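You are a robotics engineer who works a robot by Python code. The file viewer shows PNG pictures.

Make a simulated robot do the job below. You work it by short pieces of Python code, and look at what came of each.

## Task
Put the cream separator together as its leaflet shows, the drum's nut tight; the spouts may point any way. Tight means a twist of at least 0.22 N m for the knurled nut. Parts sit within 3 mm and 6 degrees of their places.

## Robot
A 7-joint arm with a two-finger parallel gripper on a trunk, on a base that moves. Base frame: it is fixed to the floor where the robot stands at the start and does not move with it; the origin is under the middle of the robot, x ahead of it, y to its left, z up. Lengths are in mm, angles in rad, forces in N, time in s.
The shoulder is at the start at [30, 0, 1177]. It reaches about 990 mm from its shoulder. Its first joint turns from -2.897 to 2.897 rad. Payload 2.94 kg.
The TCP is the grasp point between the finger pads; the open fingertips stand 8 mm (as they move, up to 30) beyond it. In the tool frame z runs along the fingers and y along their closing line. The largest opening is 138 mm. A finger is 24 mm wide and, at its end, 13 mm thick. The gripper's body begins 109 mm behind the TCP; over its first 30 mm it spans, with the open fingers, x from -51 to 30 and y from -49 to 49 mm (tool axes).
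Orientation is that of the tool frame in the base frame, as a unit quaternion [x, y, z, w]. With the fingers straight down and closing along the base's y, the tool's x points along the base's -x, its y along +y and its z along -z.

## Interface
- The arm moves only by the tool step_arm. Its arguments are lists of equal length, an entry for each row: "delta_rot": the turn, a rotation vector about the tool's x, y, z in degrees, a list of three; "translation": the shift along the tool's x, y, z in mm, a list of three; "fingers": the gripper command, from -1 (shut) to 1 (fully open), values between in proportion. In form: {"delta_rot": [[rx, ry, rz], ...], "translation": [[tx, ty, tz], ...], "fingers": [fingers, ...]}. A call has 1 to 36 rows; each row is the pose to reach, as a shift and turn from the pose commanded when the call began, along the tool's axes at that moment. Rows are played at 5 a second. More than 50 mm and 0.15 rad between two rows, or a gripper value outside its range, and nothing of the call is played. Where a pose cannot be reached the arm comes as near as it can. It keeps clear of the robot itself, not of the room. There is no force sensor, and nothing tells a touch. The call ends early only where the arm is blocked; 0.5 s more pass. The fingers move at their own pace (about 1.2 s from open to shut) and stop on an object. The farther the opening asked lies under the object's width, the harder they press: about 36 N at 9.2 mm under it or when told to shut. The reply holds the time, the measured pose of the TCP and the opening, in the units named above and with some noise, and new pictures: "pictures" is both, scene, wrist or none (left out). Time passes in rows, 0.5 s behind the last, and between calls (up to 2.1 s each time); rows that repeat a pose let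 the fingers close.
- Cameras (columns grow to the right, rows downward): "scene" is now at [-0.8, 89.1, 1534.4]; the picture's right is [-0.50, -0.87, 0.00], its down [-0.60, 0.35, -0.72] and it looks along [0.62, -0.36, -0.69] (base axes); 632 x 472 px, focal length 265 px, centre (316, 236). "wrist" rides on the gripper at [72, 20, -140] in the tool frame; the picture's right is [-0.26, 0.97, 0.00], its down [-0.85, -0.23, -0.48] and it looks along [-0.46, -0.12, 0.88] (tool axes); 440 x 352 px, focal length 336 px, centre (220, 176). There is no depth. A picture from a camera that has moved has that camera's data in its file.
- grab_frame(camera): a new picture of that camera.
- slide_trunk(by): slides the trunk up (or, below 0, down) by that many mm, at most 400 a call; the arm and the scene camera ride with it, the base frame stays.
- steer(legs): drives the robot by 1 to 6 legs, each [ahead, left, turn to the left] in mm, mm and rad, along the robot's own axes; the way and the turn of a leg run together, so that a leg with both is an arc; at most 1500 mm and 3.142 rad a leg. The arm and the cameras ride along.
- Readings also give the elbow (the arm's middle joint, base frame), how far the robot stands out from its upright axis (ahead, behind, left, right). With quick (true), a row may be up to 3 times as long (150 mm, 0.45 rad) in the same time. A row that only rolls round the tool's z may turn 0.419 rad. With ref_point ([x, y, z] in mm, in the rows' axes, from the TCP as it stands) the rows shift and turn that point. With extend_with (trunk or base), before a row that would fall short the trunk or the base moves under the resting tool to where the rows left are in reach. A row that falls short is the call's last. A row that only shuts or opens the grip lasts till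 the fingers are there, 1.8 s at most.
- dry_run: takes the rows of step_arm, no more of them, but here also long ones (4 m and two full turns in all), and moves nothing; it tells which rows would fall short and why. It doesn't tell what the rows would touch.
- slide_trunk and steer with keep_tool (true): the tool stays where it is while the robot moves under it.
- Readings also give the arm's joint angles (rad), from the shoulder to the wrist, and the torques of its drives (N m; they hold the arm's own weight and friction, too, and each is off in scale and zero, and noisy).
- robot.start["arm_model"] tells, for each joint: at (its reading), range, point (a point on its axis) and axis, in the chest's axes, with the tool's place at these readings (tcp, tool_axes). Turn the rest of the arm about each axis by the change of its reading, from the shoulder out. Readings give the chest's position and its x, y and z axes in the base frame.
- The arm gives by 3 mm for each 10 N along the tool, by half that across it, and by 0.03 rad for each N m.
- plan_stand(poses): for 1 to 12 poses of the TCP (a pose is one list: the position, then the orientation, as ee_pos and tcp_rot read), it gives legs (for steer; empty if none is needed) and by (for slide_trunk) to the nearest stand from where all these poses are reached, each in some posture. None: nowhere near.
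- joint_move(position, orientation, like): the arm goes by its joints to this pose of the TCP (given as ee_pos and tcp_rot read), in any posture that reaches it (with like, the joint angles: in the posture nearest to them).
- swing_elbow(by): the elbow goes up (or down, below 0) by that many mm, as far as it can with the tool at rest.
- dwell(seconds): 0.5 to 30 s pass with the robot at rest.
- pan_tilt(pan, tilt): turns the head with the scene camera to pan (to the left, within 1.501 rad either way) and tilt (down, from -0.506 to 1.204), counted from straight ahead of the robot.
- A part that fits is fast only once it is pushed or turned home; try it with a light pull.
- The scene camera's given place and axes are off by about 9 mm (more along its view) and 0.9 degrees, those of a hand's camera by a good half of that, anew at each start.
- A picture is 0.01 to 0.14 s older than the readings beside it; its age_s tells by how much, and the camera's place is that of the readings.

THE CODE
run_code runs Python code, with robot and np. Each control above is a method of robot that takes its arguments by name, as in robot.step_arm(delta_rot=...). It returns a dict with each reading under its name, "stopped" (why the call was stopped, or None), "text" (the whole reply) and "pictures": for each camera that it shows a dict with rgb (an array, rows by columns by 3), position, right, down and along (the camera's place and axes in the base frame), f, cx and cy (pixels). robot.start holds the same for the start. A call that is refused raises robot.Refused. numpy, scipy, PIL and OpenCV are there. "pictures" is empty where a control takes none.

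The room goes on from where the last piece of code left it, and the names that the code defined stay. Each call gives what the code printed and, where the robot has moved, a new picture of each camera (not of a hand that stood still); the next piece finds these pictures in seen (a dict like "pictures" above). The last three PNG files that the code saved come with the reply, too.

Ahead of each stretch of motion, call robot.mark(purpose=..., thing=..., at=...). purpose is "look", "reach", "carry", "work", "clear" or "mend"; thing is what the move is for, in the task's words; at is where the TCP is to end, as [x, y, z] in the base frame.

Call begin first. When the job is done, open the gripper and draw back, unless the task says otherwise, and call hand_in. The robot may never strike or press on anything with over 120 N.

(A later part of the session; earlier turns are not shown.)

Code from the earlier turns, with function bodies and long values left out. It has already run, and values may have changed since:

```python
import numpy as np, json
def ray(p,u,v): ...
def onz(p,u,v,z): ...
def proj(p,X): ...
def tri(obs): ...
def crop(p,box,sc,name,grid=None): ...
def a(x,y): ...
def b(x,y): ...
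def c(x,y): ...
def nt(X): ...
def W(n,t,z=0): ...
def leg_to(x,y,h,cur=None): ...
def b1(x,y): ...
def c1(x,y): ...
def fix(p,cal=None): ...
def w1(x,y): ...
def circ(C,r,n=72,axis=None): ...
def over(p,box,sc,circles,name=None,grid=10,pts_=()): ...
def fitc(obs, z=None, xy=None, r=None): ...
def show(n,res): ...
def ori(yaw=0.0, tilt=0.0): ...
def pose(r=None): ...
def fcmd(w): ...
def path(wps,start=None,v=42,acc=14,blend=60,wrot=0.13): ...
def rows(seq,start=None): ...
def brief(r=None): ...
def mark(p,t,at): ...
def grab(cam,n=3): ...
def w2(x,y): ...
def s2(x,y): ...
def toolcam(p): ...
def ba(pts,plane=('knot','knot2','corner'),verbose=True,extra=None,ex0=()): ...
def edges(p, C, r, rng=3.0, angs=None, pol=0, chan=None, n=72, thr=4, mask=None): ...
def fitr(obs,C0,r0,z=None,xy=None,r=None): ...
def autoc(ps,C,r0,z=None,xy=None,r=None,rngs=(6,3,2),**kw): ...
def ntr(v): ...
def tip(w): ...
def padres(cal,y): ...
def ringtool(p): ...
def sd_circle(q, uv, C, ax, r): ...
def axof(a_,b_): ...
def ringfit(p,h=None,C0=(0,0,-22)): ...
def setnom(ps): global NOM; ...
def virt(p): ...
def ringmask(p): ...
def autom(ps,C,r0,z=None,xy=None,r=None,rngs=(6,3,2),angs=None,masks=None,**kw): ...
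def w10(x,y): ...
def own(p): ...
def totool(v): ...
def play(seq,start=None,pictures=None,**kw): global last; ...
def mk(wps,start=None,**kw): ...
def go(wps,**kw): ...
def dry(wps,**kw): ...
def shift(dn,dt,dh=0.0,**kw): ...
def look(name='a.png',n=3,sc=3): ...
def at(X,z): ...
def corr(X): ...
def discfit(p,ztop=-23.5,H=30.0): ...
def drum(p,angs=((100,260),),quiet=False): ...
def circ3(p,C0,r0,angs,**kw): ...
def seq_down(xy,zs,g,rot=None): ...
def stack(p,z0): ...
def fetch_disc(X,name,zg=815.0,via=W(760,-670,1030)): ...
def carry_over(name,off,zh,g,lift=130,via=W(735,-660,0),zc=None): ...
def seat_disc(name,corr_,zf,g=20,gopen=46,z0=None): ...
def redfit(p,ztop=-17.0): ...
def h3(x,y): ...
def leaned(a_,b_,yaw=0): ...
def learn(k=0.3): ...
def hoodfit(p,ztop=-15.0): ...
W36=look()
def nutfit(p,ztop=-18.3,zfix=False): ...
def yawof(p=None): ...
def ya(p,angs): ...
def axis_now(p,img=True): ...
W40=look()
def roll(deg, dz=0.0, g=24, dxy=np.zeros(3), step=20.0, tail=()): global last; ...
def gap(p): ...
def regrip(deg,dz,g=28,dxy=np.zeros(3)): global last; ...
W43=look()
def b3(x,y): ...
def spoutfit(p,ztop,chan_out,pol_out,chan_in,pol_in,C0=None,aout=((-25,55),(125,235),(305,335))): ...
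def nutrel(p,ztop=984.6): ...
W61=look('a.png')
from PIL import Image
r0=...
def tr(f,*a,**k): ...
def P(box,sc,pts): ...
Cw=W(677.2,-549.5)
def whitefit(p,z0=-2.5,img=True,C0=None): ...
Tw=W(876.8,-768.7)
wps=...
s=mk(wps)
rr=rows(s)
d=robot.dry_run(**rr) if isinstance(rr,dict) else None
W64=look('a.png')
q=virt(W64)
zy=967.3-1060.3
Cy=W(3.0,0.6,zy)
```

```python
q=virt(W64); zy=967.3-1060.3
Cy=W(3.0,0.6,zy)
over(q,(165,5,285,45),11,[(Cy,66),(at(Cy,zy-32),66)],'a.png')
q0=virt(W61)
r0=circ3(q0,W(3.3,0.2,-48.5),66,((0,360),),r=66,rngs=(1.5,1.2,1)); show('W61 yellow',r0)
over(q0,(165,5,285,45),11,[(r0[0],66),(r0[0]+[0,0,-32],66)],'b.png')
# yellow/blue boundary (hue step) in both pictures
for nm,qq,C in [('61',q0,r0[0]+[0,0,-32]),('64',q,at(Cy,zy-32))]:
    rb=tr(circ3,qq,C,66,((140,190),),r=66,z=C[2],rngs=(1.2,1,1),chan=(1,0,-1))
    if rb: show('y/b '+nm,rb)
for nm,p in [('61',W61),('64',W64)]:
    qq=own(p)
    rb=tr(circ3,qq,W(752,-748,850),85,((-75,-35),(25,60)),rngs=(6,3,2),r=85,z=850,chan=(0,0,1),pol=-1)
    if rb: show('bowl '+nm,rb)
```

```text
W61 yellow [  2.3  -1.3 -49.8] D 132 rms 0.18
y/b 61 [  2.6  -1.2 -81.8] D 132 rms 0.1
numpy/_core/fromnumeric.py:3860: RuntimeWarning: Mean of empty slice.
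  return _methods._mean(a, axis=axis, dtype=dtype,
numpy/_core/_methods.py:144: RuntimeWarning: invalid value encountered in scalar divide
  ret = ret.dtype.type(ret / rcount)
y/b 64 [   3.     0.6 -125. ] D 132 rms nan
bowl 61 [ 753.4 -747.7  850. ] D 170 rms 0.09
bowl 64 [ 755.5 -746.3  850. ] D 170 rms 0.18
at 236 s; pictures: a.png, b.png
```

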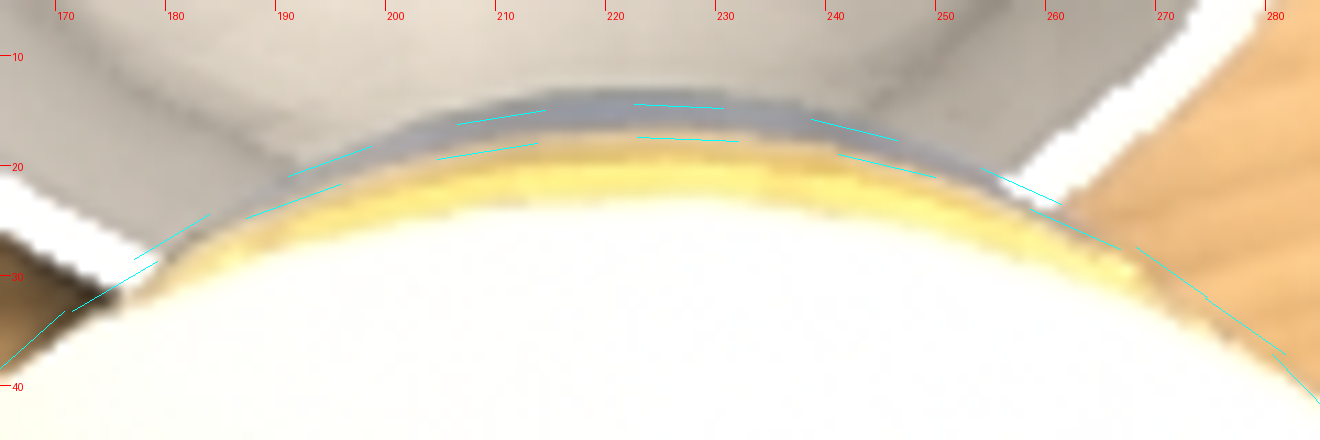

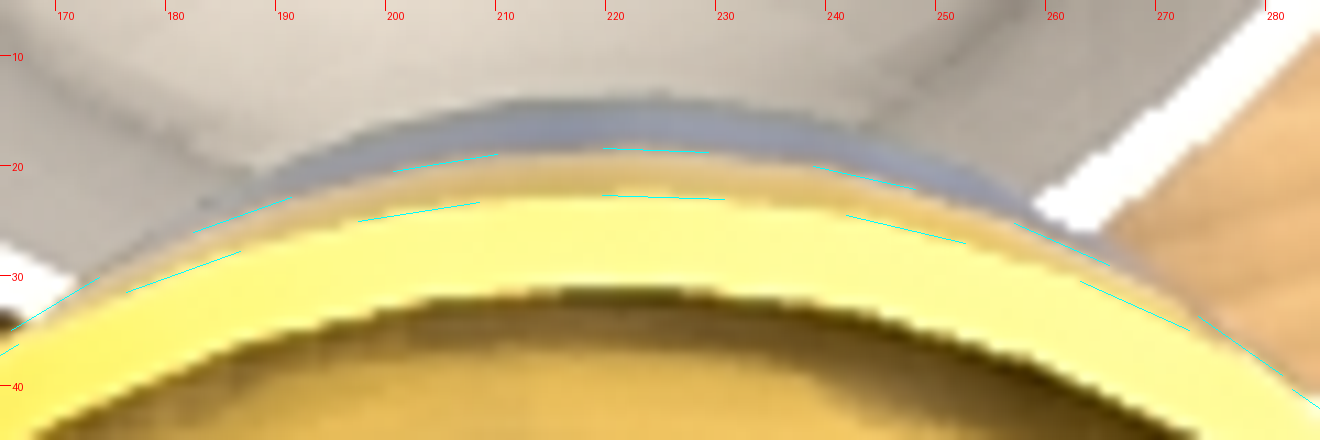

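```python
W64b=look('a.png',n=8)
for nm,p in [('64',W64),('64b',W64b)]:
    q=virt(p); C=W(4.3,0,-126)
    rb=tr(circ3,q,C,66,((138,188),),r=66,z=C[2],rngs=(2,1.5,1.2),chan=(1,0,-1))
    if rb: show('y/b '+nm,rb)
    print(np.round(nt(p['pose'][0]),1) if isinstance(p['pose'],(tuple,list)) else p['pose'])
# bowl rim relative to tool in both pictures
for nm,p,zt in [('61',W61,1016.1),('64',W64b,1060.3)]:
    qq=virt(p)
    rb=tr(circ3,qq,W(754-876,22,850-zt),85,((-75,-35),(25,60)),rngs=(6,3,2),r=85,z=850-zt,chan=(0,0,1),pol=-1)
    if rb: show('bowl '+nm,rb)
# crank-handle end and table corner, by patch matching on their planes
import cv2
def plane_img(p,zrel,n0,t0,half=25,res=0.25):
    q=fix(virt(p)); g=np.arange(-half,half,res)
    N,T=np.meshgrid(g+n0,g+t0,indexing='ij')
    X=np.stack([W(n_,t_,zrel) for n_,t_ in [(0,0),(1,0),(0,1)]])
    Pw=X[0]+N[...,None]*(X[1]-X[0])+T[...,None]*(X[2]-X[0])
    D=Pw-np.array(q['position']); zc=D@np.array(q['along'])
    u=q['cx']+q['f']*(D@np.array(q['right']))/zc; v=q['cy']+q['f']*(D@np.array(q['down']))/zc
    return cv2.remap(np.asarray(q['rgb'],np.float32),u.astype(np.float32),v.astype(np.float32),cv2.INTER_CUBIC)
def match(p1,z1,p2,z2,n0,t0,half=25,s=6):
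    A=plane_img(p1,z1,n0,t0,half); B=plane_img(p2,z2,n0,t0,half+s)
    m=cv2.matchTemplate(B,A,cv2.TM_CCOEFF_NORMED); i,j=np.unravel_index(m.argmax(),m.shape)
    return (i*0.25-s,j*0.25-s,round(float(m.max()),3))
for nm,uv,z in [('table corner',(363,125),758.8),('bowl left',(150,20),850),('bowl right',(272,12),850)]:
    X=nt(onz(virt(W61),uv[0],uv[1],z-1016.1)); print(nm,np.round(X),match(W61,z-1016.1,W64b,z-1060.3,X[0],X[1],half=12))
```

```text
y/b 64 [   4.8    0.6 -126. ] D 132 rms 0.08
[ 876.3 -769.9 1060.3]
y/b 64b [   4.8    0.6 -126. ] D 132 rms 0.08
[ 876.3 -769.9 1060.3]
bowl 61 [-122.2   22.2 -166.1] D 170 rms 0.09
bowl 64 [-119.9   22.9 -210.3] D 170 rms 0.16
table corner [ 111.  153. -257.] (2.5, 2.0, 0.849)
bowl left [ -71.  -42. -166.] (1.75, 0.25, 0.992)
bowl right [ -50.   57. -166.] (1.5, 2.5, 0.989)
at 236 s; pictures: a.png
```

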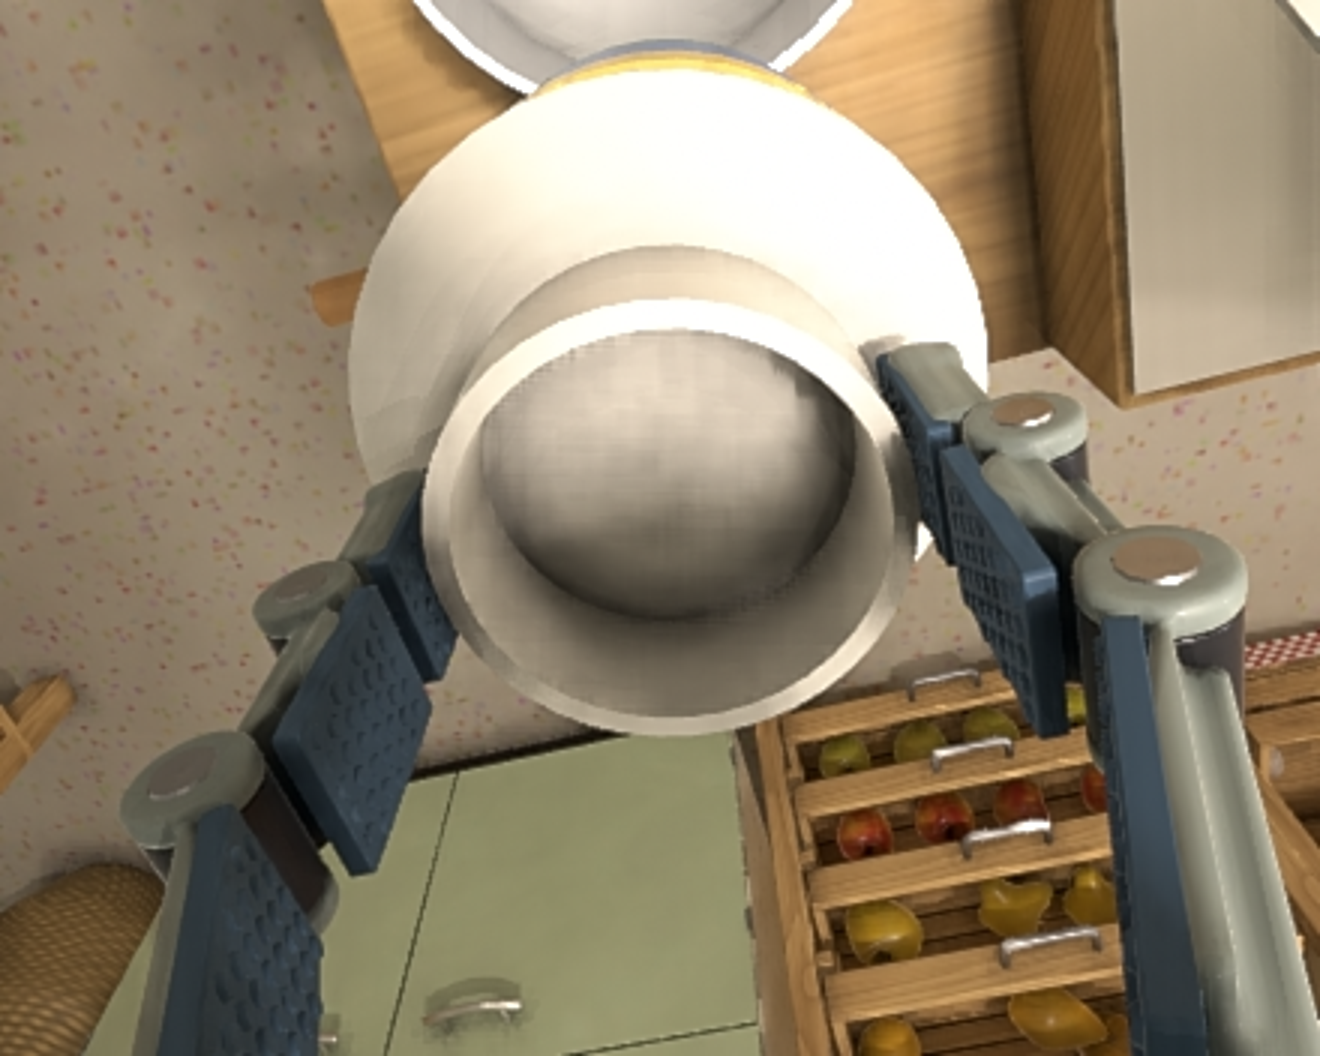

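```python
Tw=W(878.1,-768.1)
mark('carry','white float chamber',at(Tw,1025))
play([(at(Tw,z),ori(0),71) for z in [1052,1044,1039,1035,1031,1027.5,1025]])
W65=look('a.png')
wf=whitefit(W65,C0=W(3.1,-0.2,-1.5),img=False)
```

```text
t 237.5 tcp [ 877.3 -768.5 1026.2] yaw -0.05 lean n -0.27 t 0.19 grip 80.0 stopped None
   q [0.204, 1.061, -0.007, 0.813, 0.01, 1.272, -0.213] tau [0.29, -17.59, -1.08, -6.99, 0.3, 0.13, 0.06] chest [ 188.1 -628.4 1224.3] hd -0.358
   meas-cmd [-0.8 -0.4  1.2]
outer [ 3.  -0.2 -1.4] D 80 rms 0.15
inner [ 3.1 -0.2 -1.6] D 71.3 rms 0.12
flange r [  3.3  -0.3 -55.8] D 132 rms 0.14
flange rz [  3.3  -0.3 -55.3] D 132 rms 0.14
at 238 s; pictures: scene, wrist, a.png
```

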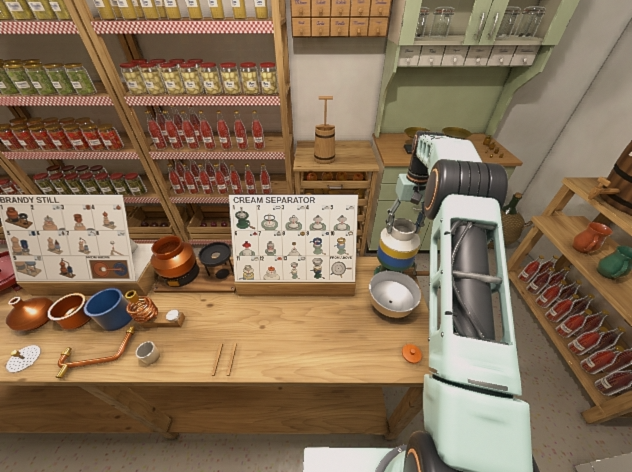

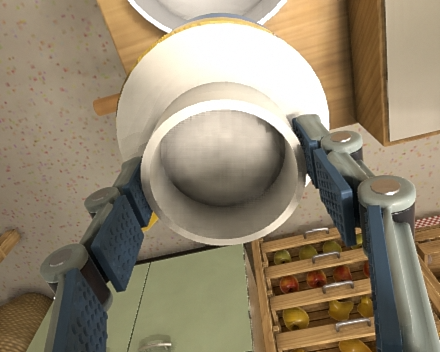

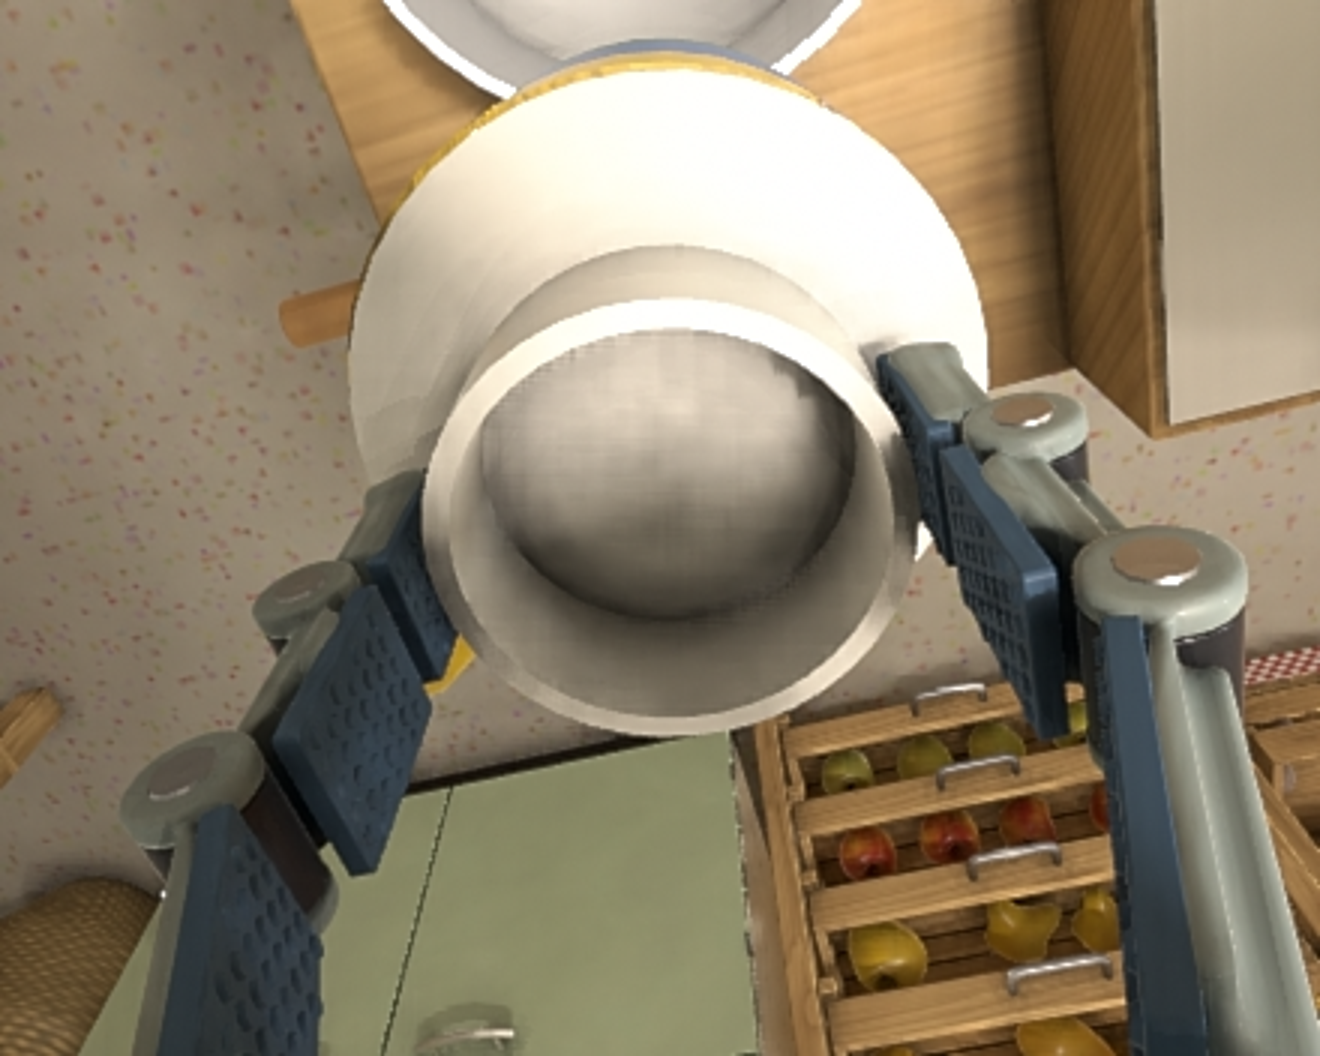

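```python
q=virt(W65); C=W(2.6,-1,-91.9)
rb=circ3(q,C,66,((138,188),),r=66,z=C[2],rngs=(2,1.5,1.2),chan=(1,0,-1)); show('y/b',rb)
for nm,uv,z in [('table corner',(363,125),758.8),('bowl left',(150,20),850),('bowl right',(272,12),850)]:
    X=nt(onz(virt(W61),uv[0],uv[1],z-1016.1)); print(nm,np.round(X),match(W61,z-1016.1,W65,z-1026.2,X[0],X[1],half=12))
over(q,(105,5,335,140),6,[(at(rb[0],-59.9),66)],'a.png')
S11=grab('scene',6)
Image.fromarray(np.asarray(S11['rgb']).astype(np.uint8)).crop((365,195,435,280)).resize((980,1190),Image.LANCZOS).save('b.png')
```

```text
y/b [  2.4  -1.2 -91.9] D 132 rms 0.12
table corner [ 111.  153. -257.] (-0.25, 0.0, 0.853)
bowl left [ -71.  -42. -166.] (-0.25, -1.0, 0.997)
bowl right [ -50.   57. -166.] (0.0, -0.75, 0.991)
at 238 s; pictures: a.png, b.png
```

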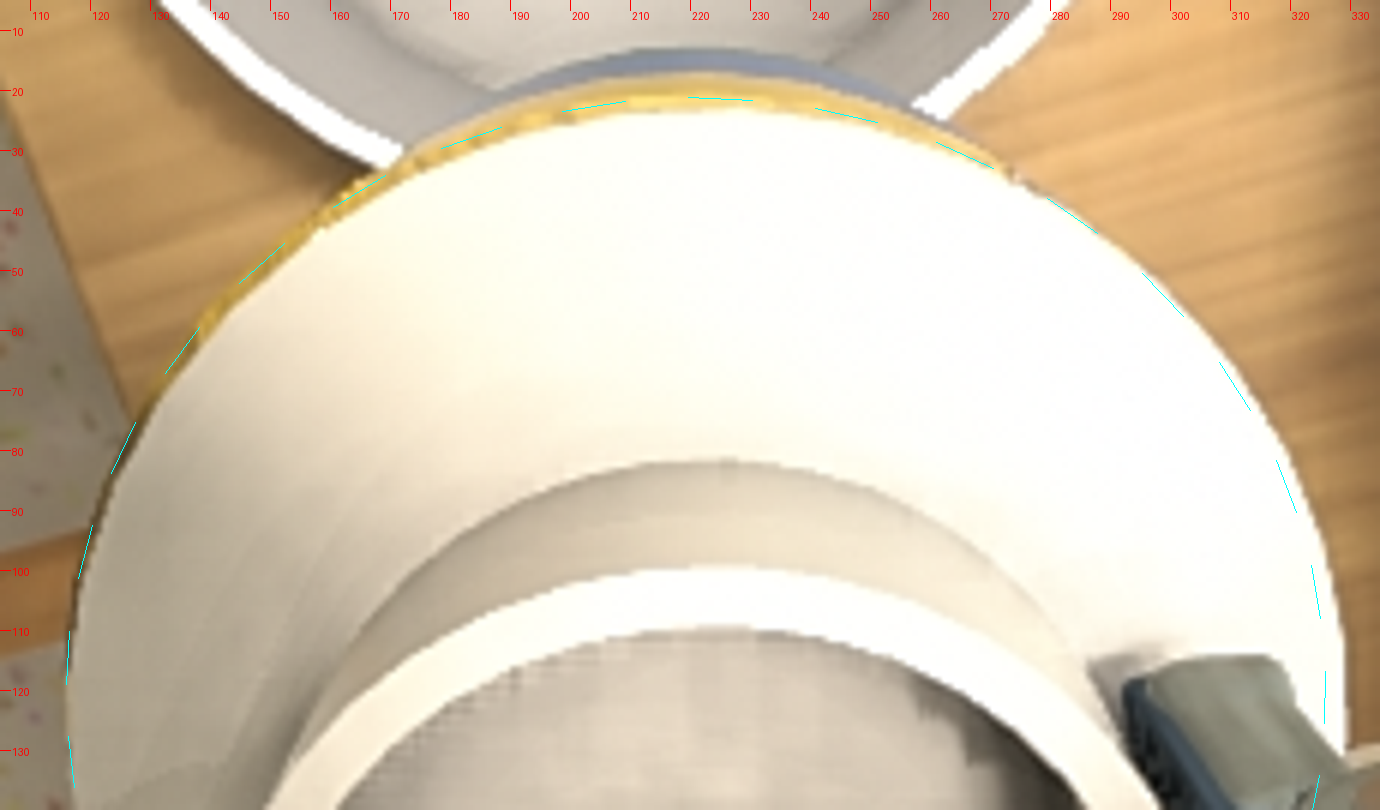

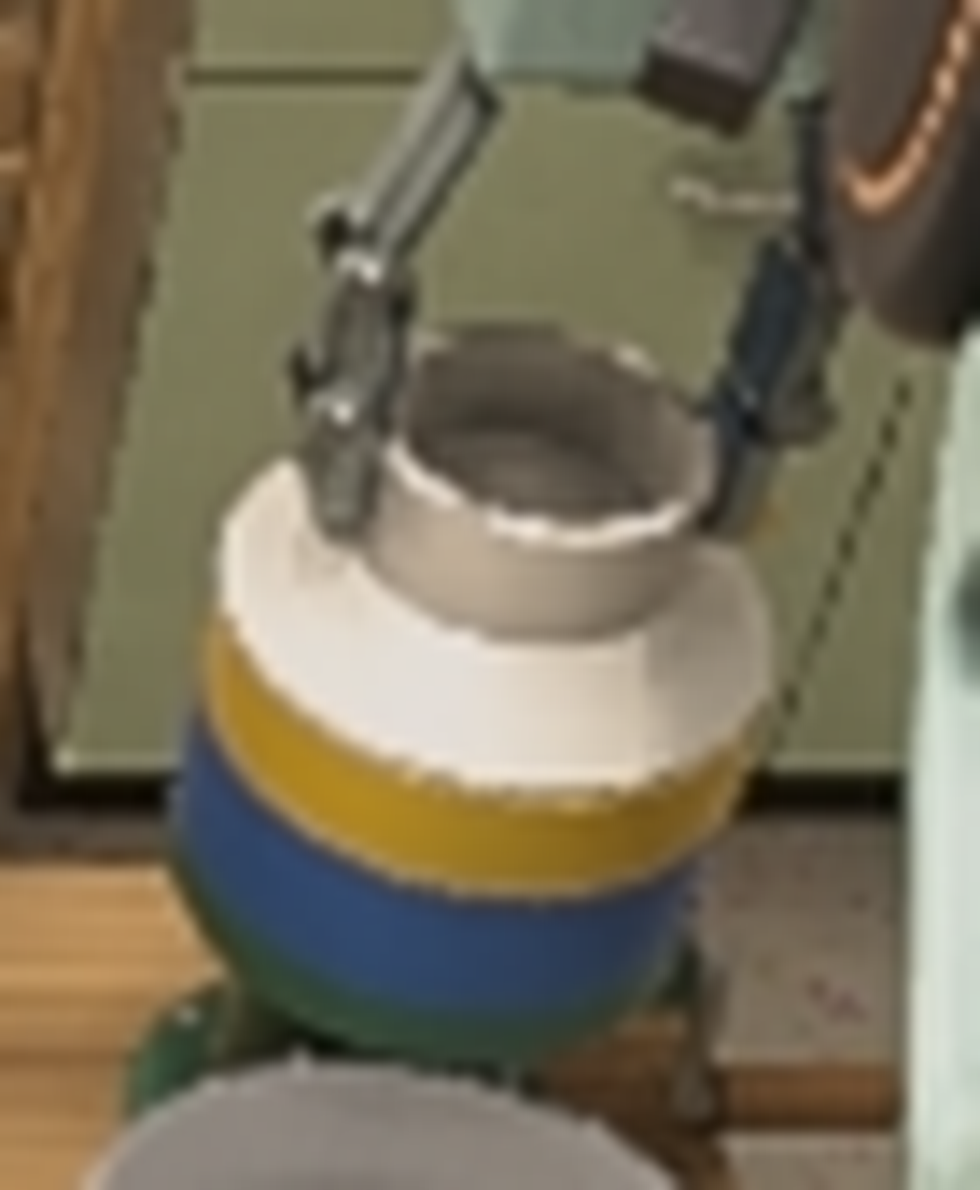

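```python
Tw2=W(877.1,-769.0)
mark('carry','white float chamber',at(Tw2,1025.5))
s=[(at(Tw2,1025.6),ori(0),71),(at(Tw2,1025.2),ori(0),71)]
play(s)
W66=look('a.png')
q=virt(W66); C=W(3.2,-0.3,-91.9)
rb=circ3(q,C,66,((138,188),),r=66,z=C[2],rngs=(2,1.5,1.2),chan=(1,0,-1)); show('y/b',rb)
mark('clear','white float chamber',at(Tw2,1064))
play([(at(Tw2,z),ori(0),g) for z,g in [(1026,84),(1027,98),(1036,102),(1052,102),(1064,102)]])
W67=look('a.png')
```

```text
t 238.0 tcp [ 877.3 -768.7 1026.2] yaw -0.05 lean n -0.27 t 0.19 grip 80.0 stopped None
   q [0.204, 1.061, -0.007, 0.813, 0.01, 1.272, -0.215] tau [1.28, -18.13, -1.35, -6.65, 0.01, -0.02, -0.01] chest [ 188.1 -628.2 1224.2] hd -0.358
   meas-cmd [0.2 0.3 1. ]
y/b [  2.3  -1.2 -91.9] D 132 rms 0.16
t 239.7 tcp [ 875.6 -769.8 1064.4] yaw -0.05 lean n -0.27 t 0.19 grip 101.7 stopped None
   q [0.206, 1.025, -0.007, 0.773, 0.009, 1.347, -0.215] tau [0.22, -18.99, -0.75, -7.94, 0.3, 0.11, 0.03] chest [ 188.2 -628.3 1224.2] hd -0.358
   meas-cmd [-1.5 -0.8  0.4]
at 240 s; pictures: scene, wrist, a.png
```

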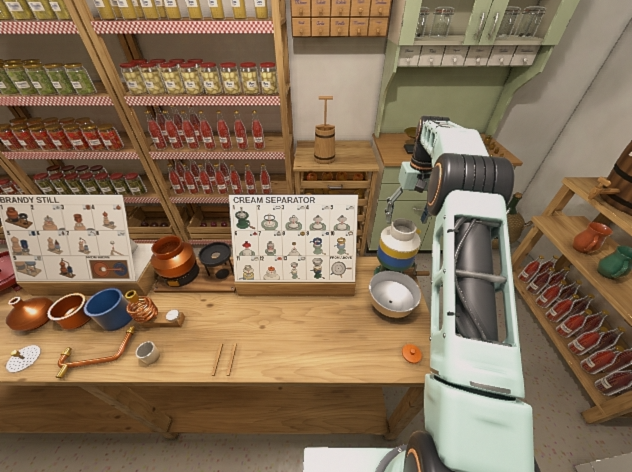

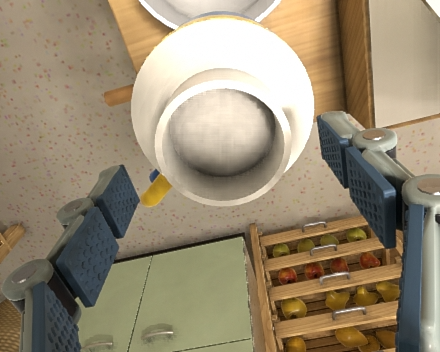

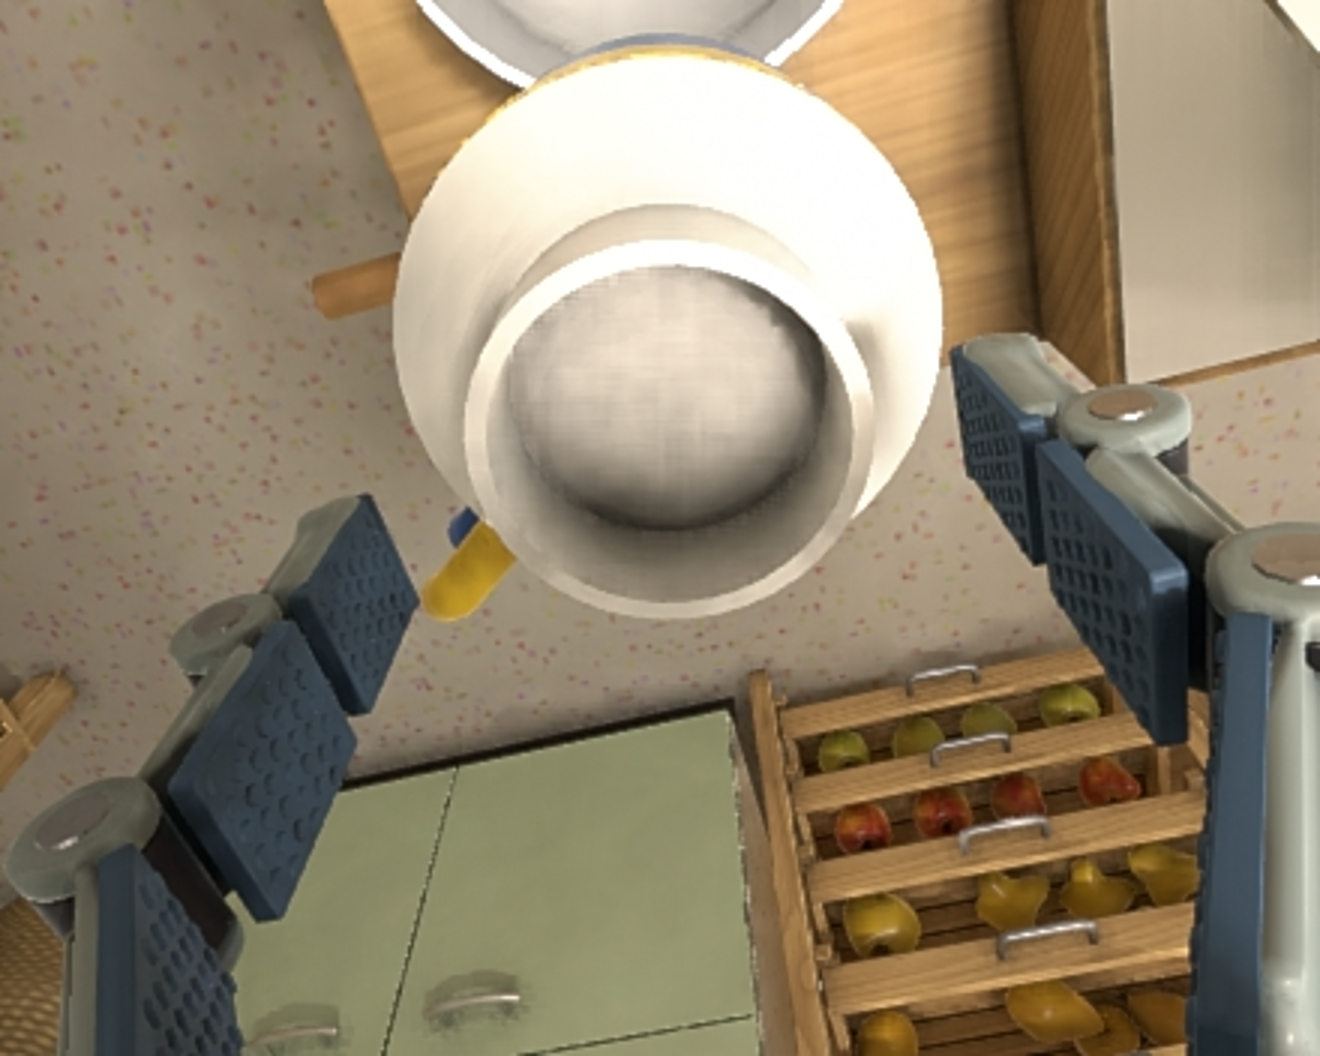

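```python
q=virt(W67)
r1=circ3(q,W(3.8,0,-39.5),40,((0,80),(130,230),(280,360)),r=40,rngs=(2.5,1.5,1.2)); show('outer',r1)
r2=circ3(q,r1[0],35.65,((0,60),(120,240),(300,360)),r=35.65,rngs=(2,1.5,1.2)); show('inner',r2)
r3=circ3(q,r1[0]+[0,0,-54],66,((60,300),),r=66,rngs=(2,1.5,1.2)); show('flange',r3)
rb=circ3(q,W(3.2,-0.3,-130.1),66,((138,188),),r=66,z=-130.1,rngs=(2,1.5,1.2),chan=(1,0,-1)); show('y/b',rb)
r5=circ3(q,r1[0]+[0,0,-32],35.65,((0,70),(290,360)),xy=r1[0][:2],r=35.65,rngs=(3,2,1.5)); show('floor',r5)
Cf=W(569,-777,770)
for i in range(68):
    p=globals()['W%d'%i]
    q=fix(p); uv=proj(q,Cf)
    d=(Cf-np.array(q['position']))@np.array(q['along'])
    if d>0 and 0<uv[0]<440 and 0<uv[1]<352: print(i,np.round(uv),round(d),np.round(nt(q['position'])))
```

```text
outer [  3.4  -0.3 -39.8] D 80 rms 0.17
inner [  3.6  -0.3 -40. ] D 71.3 rms 0.12
flange [  3.6  -0.3 -93.9] D 132 rms 0.15
y/b [   3.3   -0.2 -130.1] D 132 rms 0.13
floor [  3.4  -0.3 -70. ] D 71.3 rms 0.59
0 [ 11. 266.] 640 [  78. -421. 1248.]
1 [420. 268.] 638 [   27. -1026.  1246.]
36 [402.  22.] 191 [ 658. -722.  980.]
38 [392. 208.] 475 [ 929. -830. 1163.]
39 [393. 210.] 467 [ 925. -829. 1156.]
40 [394. 215.] 462 [ 925. -827. 1149.]
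41 [242. 275.] 514 [ 951. -777. 1147.]
42 [395. 217.] 459 [ 925. -829. 1146.]
43 [243. 278.] 512 [ 952. -777. 1144.]
44 [245. 279.] 512 [ 953. -776. 1145.]
at 240 s; pictures: none, as the robot has not moved
```

```python
cs=[(W(569,-777,768),30),(W(569,-777,785),7),(W(569,-777,759),30)]
over(W43,(210,250,280,305),16,cs,'a.png',grid=5)
over(W40,(360,185,430,245),16,cs,'b.png',grid=5)
over(W36,(320,0,440,100),10,cs,'c.png')
```

```text
at 240 s; pictures: a.png, b.png, c.png
```

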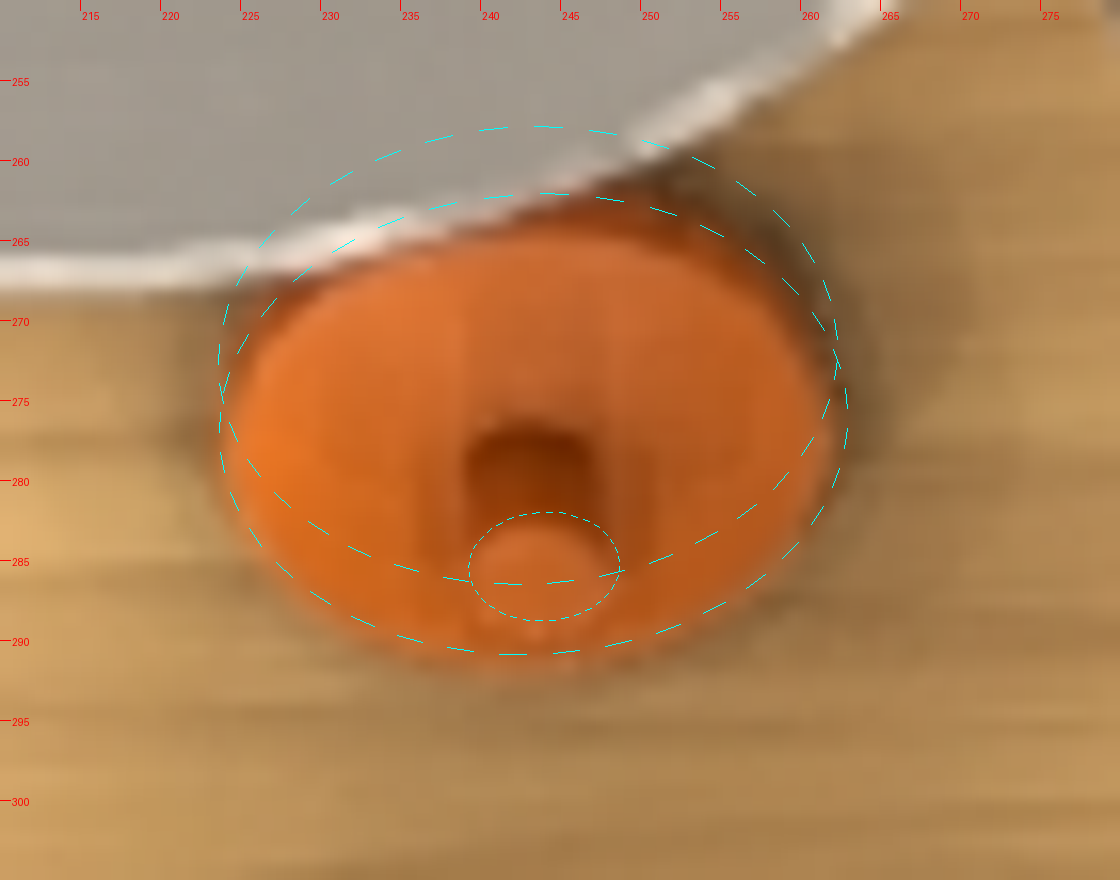

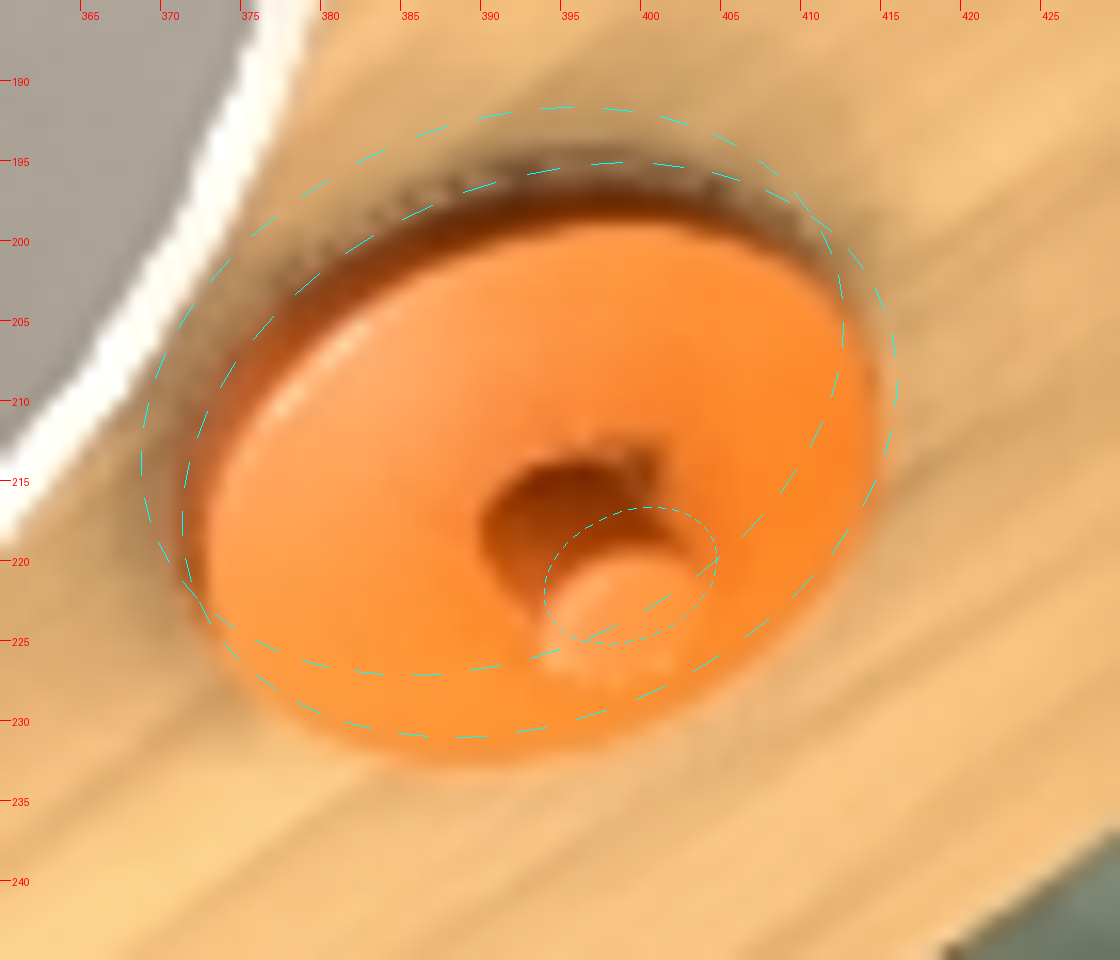

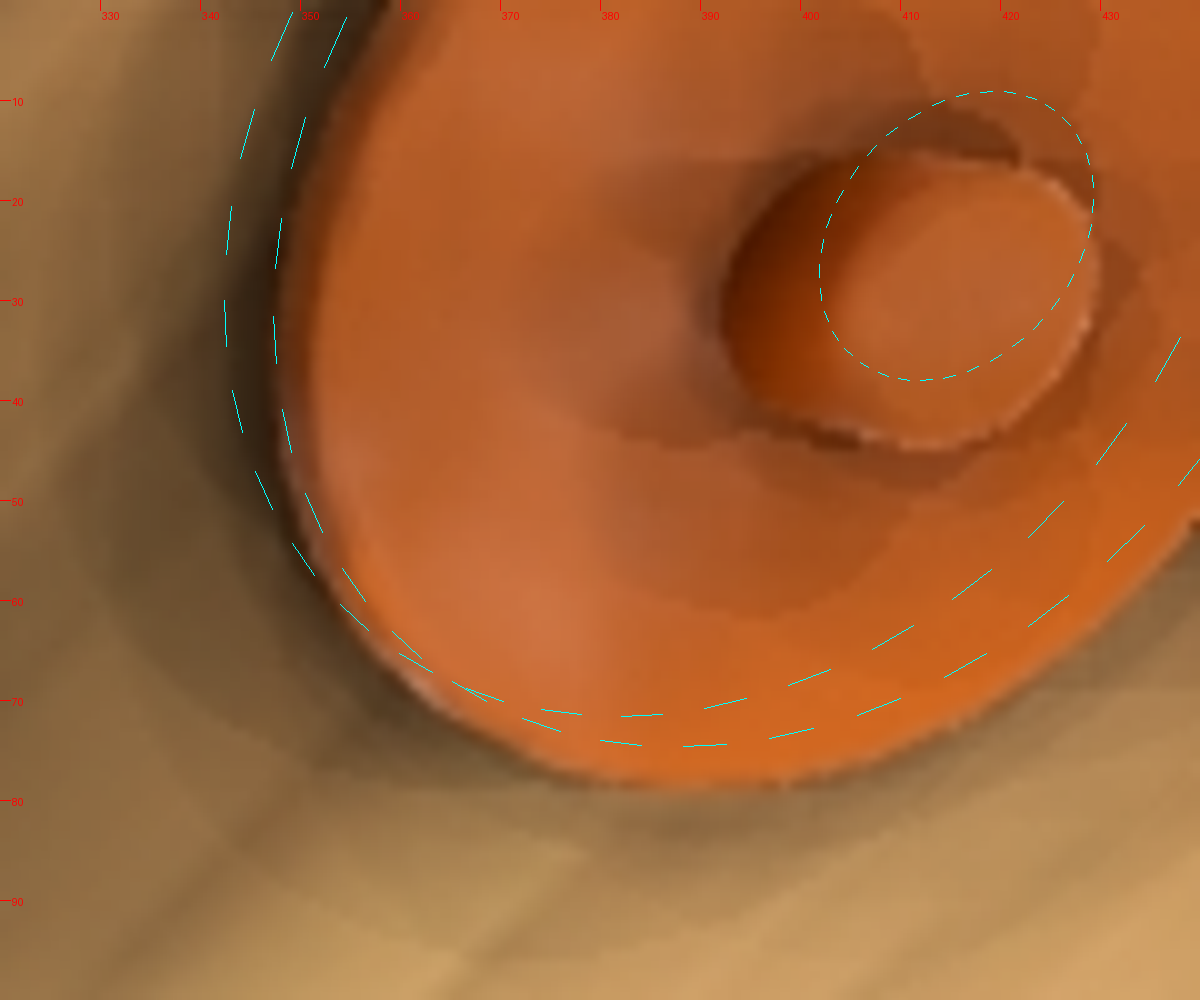

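```python
Cf=W(566.0,-775)
wps=[(W(790,-771,1064),ori(0),88),(W(600,-775,950),ori(0),42),(at(Cf,880),ori(0),36),(at(Cf,828),ori(0),36)]
s=mk(wps)
print([tuple(np.round(nt(x[0])).astype(int).tolist())+(round(x[2]),) for x in s])
d=robot.dry_run(**rows(s)); print(d['text'][:200])
if 'every row' in d['text']:
    mark('reach','orange float',at(Cf,828))
    go(wps)
    W68=look('a.png',n=5)
```

```text
[(864, -769, 1064, 100), (838, -770, 1064, 96), (799, -771, 1060, 89), (762, -772, 1047, 81), (728, -772, 1027, 73), (694, -773, 1006, 65), (660, -774, 986, 57), (626, -774, 966, 48), (598, -775, 939, 41), (578, -775, 905, 38), (567, -775, 867, 36), (566, -775, 841, 36), (566, -775, 828, 36)]
every row is in reach
t 242.6 tcp [ 563.8 -775.7  827.2] yaw 0.06 lean n -0.02 t 0.11 grip 36.5 stopped None
   q [0.396, 0.836, 0.0, 2.154, 0.012, 0.154, -0.412] tau [-0.1, -13.6, -0.88, -1.7, 0.31, 0.04, 0.0] chest [ 188.4 -628.4 1224.2] hd -0.358
   meas-cmd [-2.2 -0.7 -0.8]
at 243 s; pictures: scene, wrist, a.png
```

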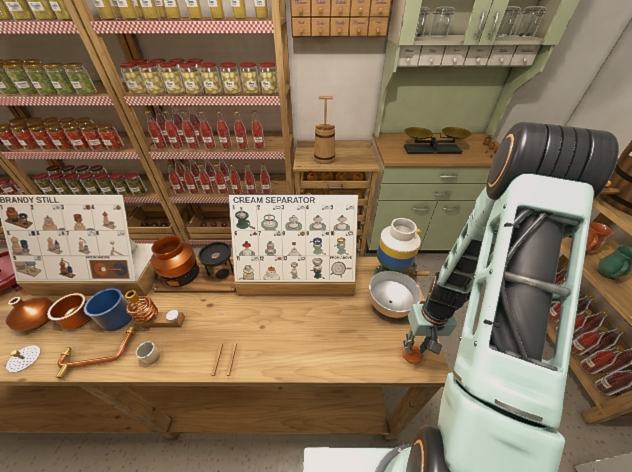

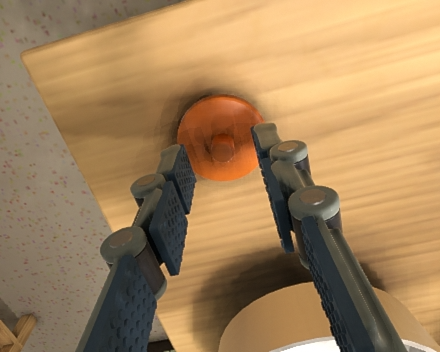

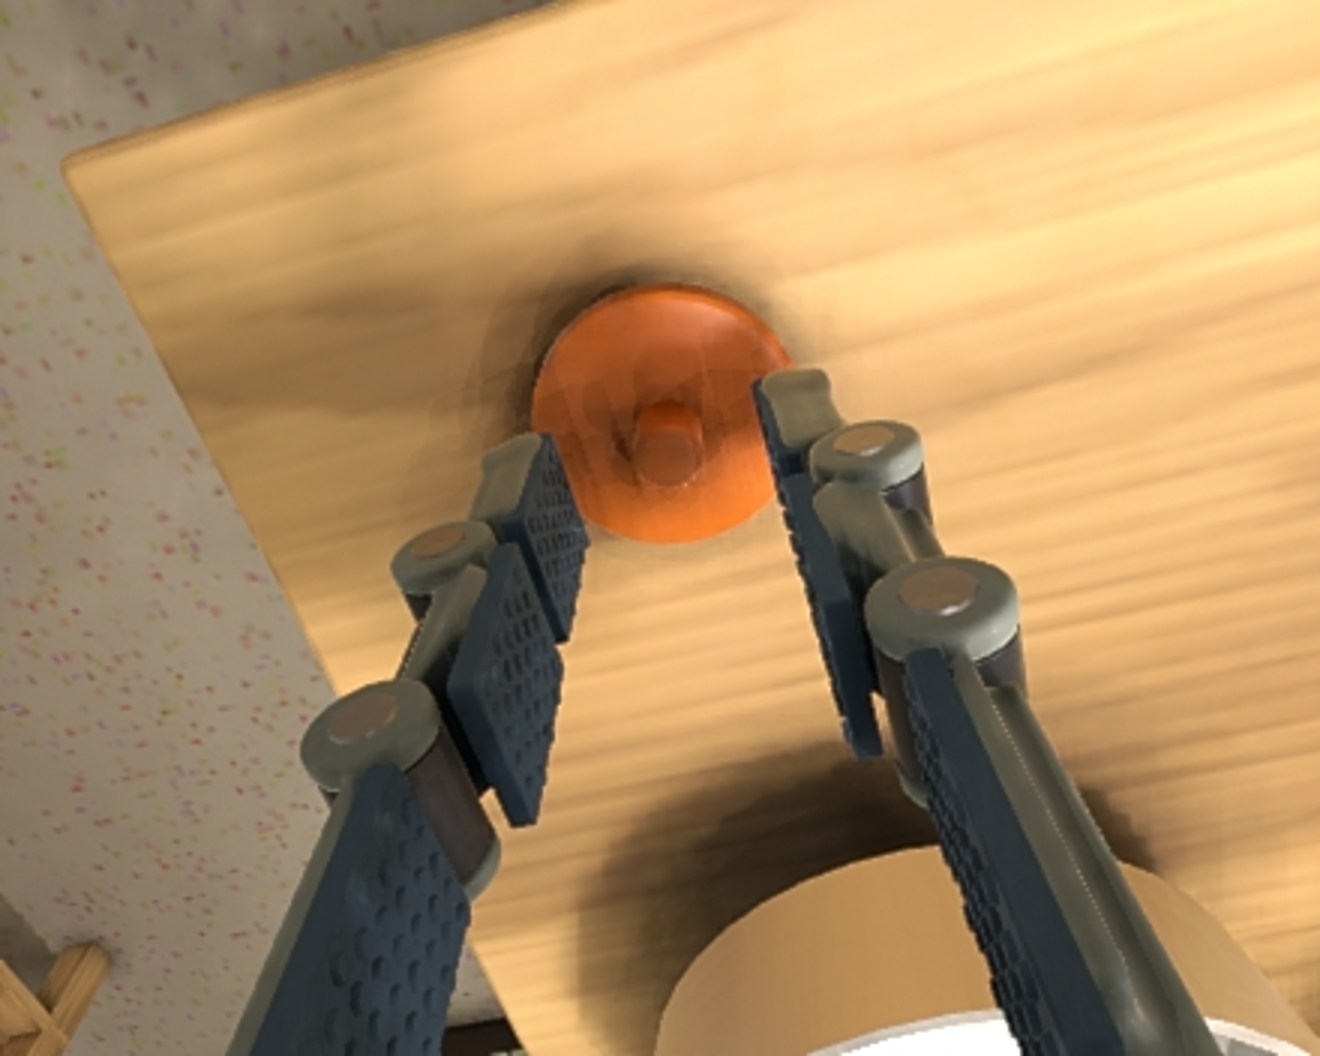

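```python
q=own(W68)
crop(W68,(170,85,275,190),12,'a.png',grid=5)
rd=circ3(q,W(569,-775.5,767),29,((-45,40),(100,250)),z=767,rngs=(4,2,1.5),chan=(1,-1,0)); show('disc',rd)
```

```text
disc [ 570.6 -776.8  767. ] D 58.8 rms 0.15
at 243 s; pictures: a.png
```

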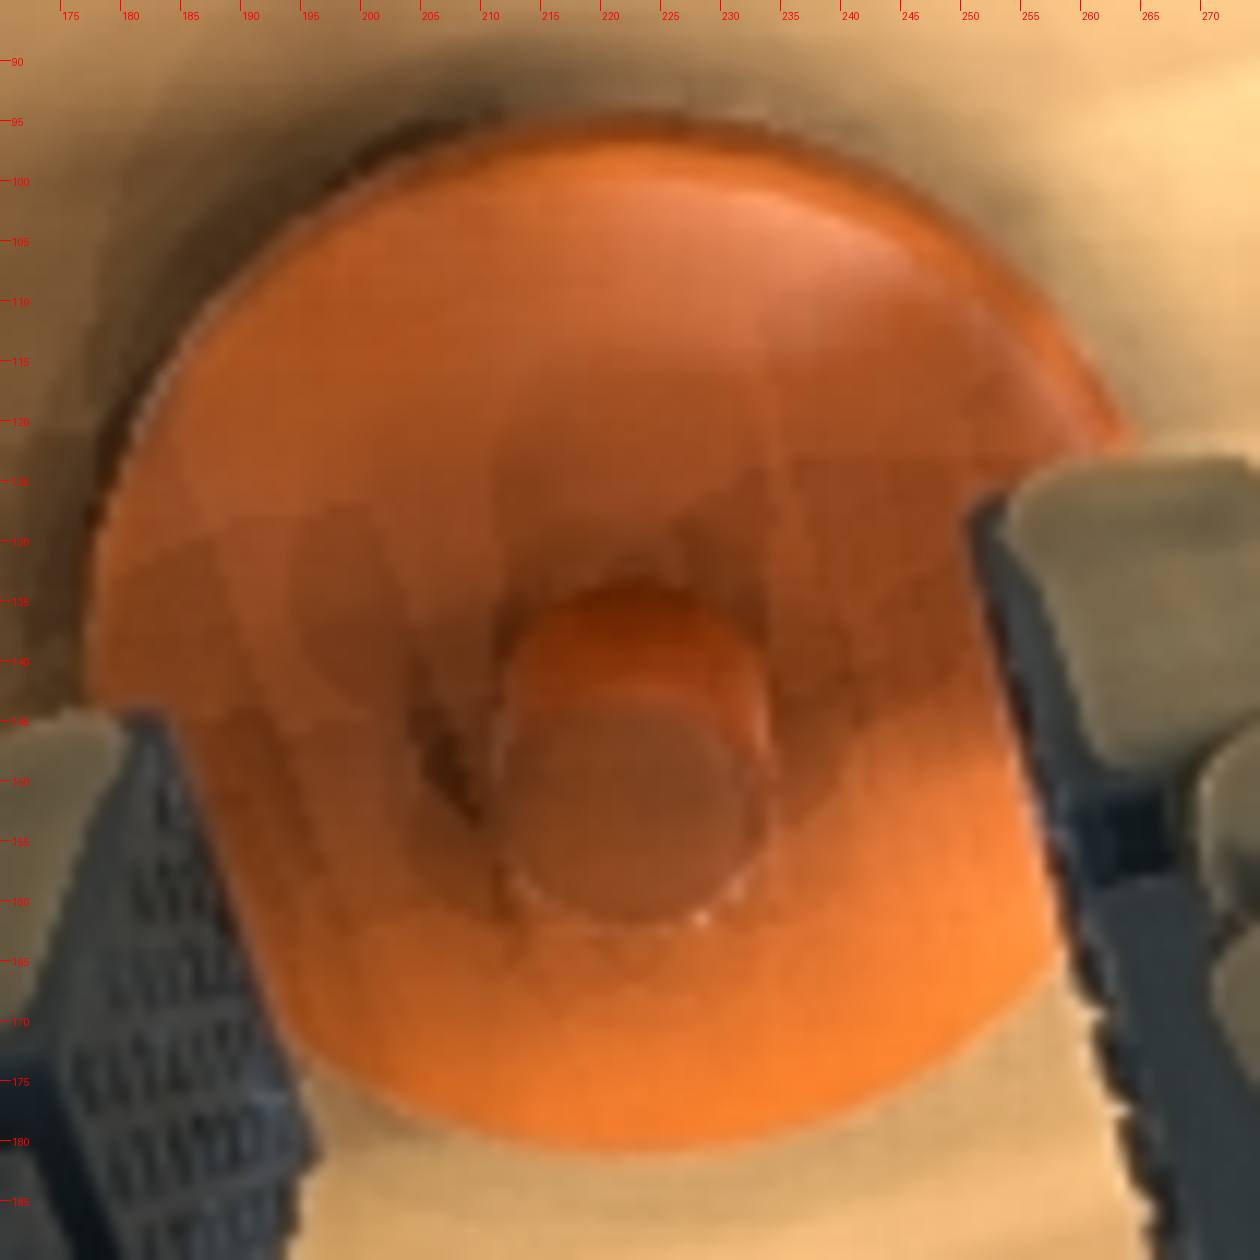

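```python
q=own(W68)
for obs in [[(q,222.2,152.0),(W43,243.3,286.1),(W40,398.6,223.3),(W36,416,30)],[(q,222.2,152.0),(W43,243.3,286.1)],[(q,222.2,152.0),(W36,416,30)]]:
    try: X=tri(obs); print(X if not isinstance(X,tuple) else (np.round(nt(X[0]),1),X[1:]))
    except Exception as e:
        X=tri([(o[0],(o[1],o[2])) for o in obs]); print((np.round(nt(X[0]),1),X[1:]) if isinstance(X,tuple) else nt(X))
for z in [764,767,770]:
    rd=circ3(q,W(570.6,-776.8,z),29.4,((-45,40),(100,250)),z=z,rngs=(2,1.5),chan=(1,-1,0)); show('disc',rd)
for z in [780,783,786,789]:
    print(z,np.round(nt(onz(q,222.2,152,z)),1),'D',np.linalg.norm(onz(q,210.6,152,z)-onz(q,233.8,152,z)).round(1))
for z in [768,771,774]:
    print('foot',z,np.round(nt(onz(q,222.2,133,z)),1))
```

```text
(array([ 568.6, -776. ,  786.2]), ([array([ 0.6, -1.9]), array([-0.4,  1.2]), array([ 0.3, -0.3]), array([-1.3, -4.2])],))
(array([ 570. , -776.8,  785.3]), ([array([-0.,  0.]), array([ 0., -0.])],))
(array([ 567.9, -775.4,  789.5]), ([array([ 1.5, -0.8]), array([ 1.5, -1.8])],))
disc [ 571.8 -777.1  764. ] D 59.6 rms 0.15
disc [ 570.6 -776.8  767. ] D 58.8 rms 0.15
disc [ 569.3 -776.5  770. ] D 57.9 rms 0.16
780 [ 572.3 -777.4  780. ] D 14.2
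783 [ 571. -777.  783.] D 14.0
786 [ 569.7 -776.7  786. ] D 13.7
789 [ 568.4 -776.4  789. ] D 13.5
foot 768 [ 564.9 -775.3  768. ]
foot 771 [ 563.8 -775.   771. ]
foot 774 [ 562.7 -774.7  774. ]
at 243 s; pictures: none, as the robot has not moved
```

```python
Cf=W(570.3,-775.6)
mark('reach','orange float',at(Cf,805.8))
play([(at(Cf,z),ori(0),g) for z,g in [(819,34),(810,30),(806.3,26),(805.8,15),(805.8,6),(805.8,6)]])
W69=look('a.png',n=5)
crop(W69,(160,85,285,210),10,'b.png',grid=5)
```

```text
t 244.8 tcp [ 568.8 -775.4  805.6] yaw 0.06 lean n -0.02 t 0.11 grip 13.6 stopped None
   q [0.394, 0.902, 0.0, 2.114, 0.01, 0.126, -0.41] tau [0.46, -13.57, -1.23, -1.93, 0.25, 0.09, -0.05] chest [ 188.4 -628.4 1224.2] hd -0.358
   meas-cmd [-1.5  0.2 -0.2]
at 245 s; pictures: scene, wrist, a.png, b.png
```

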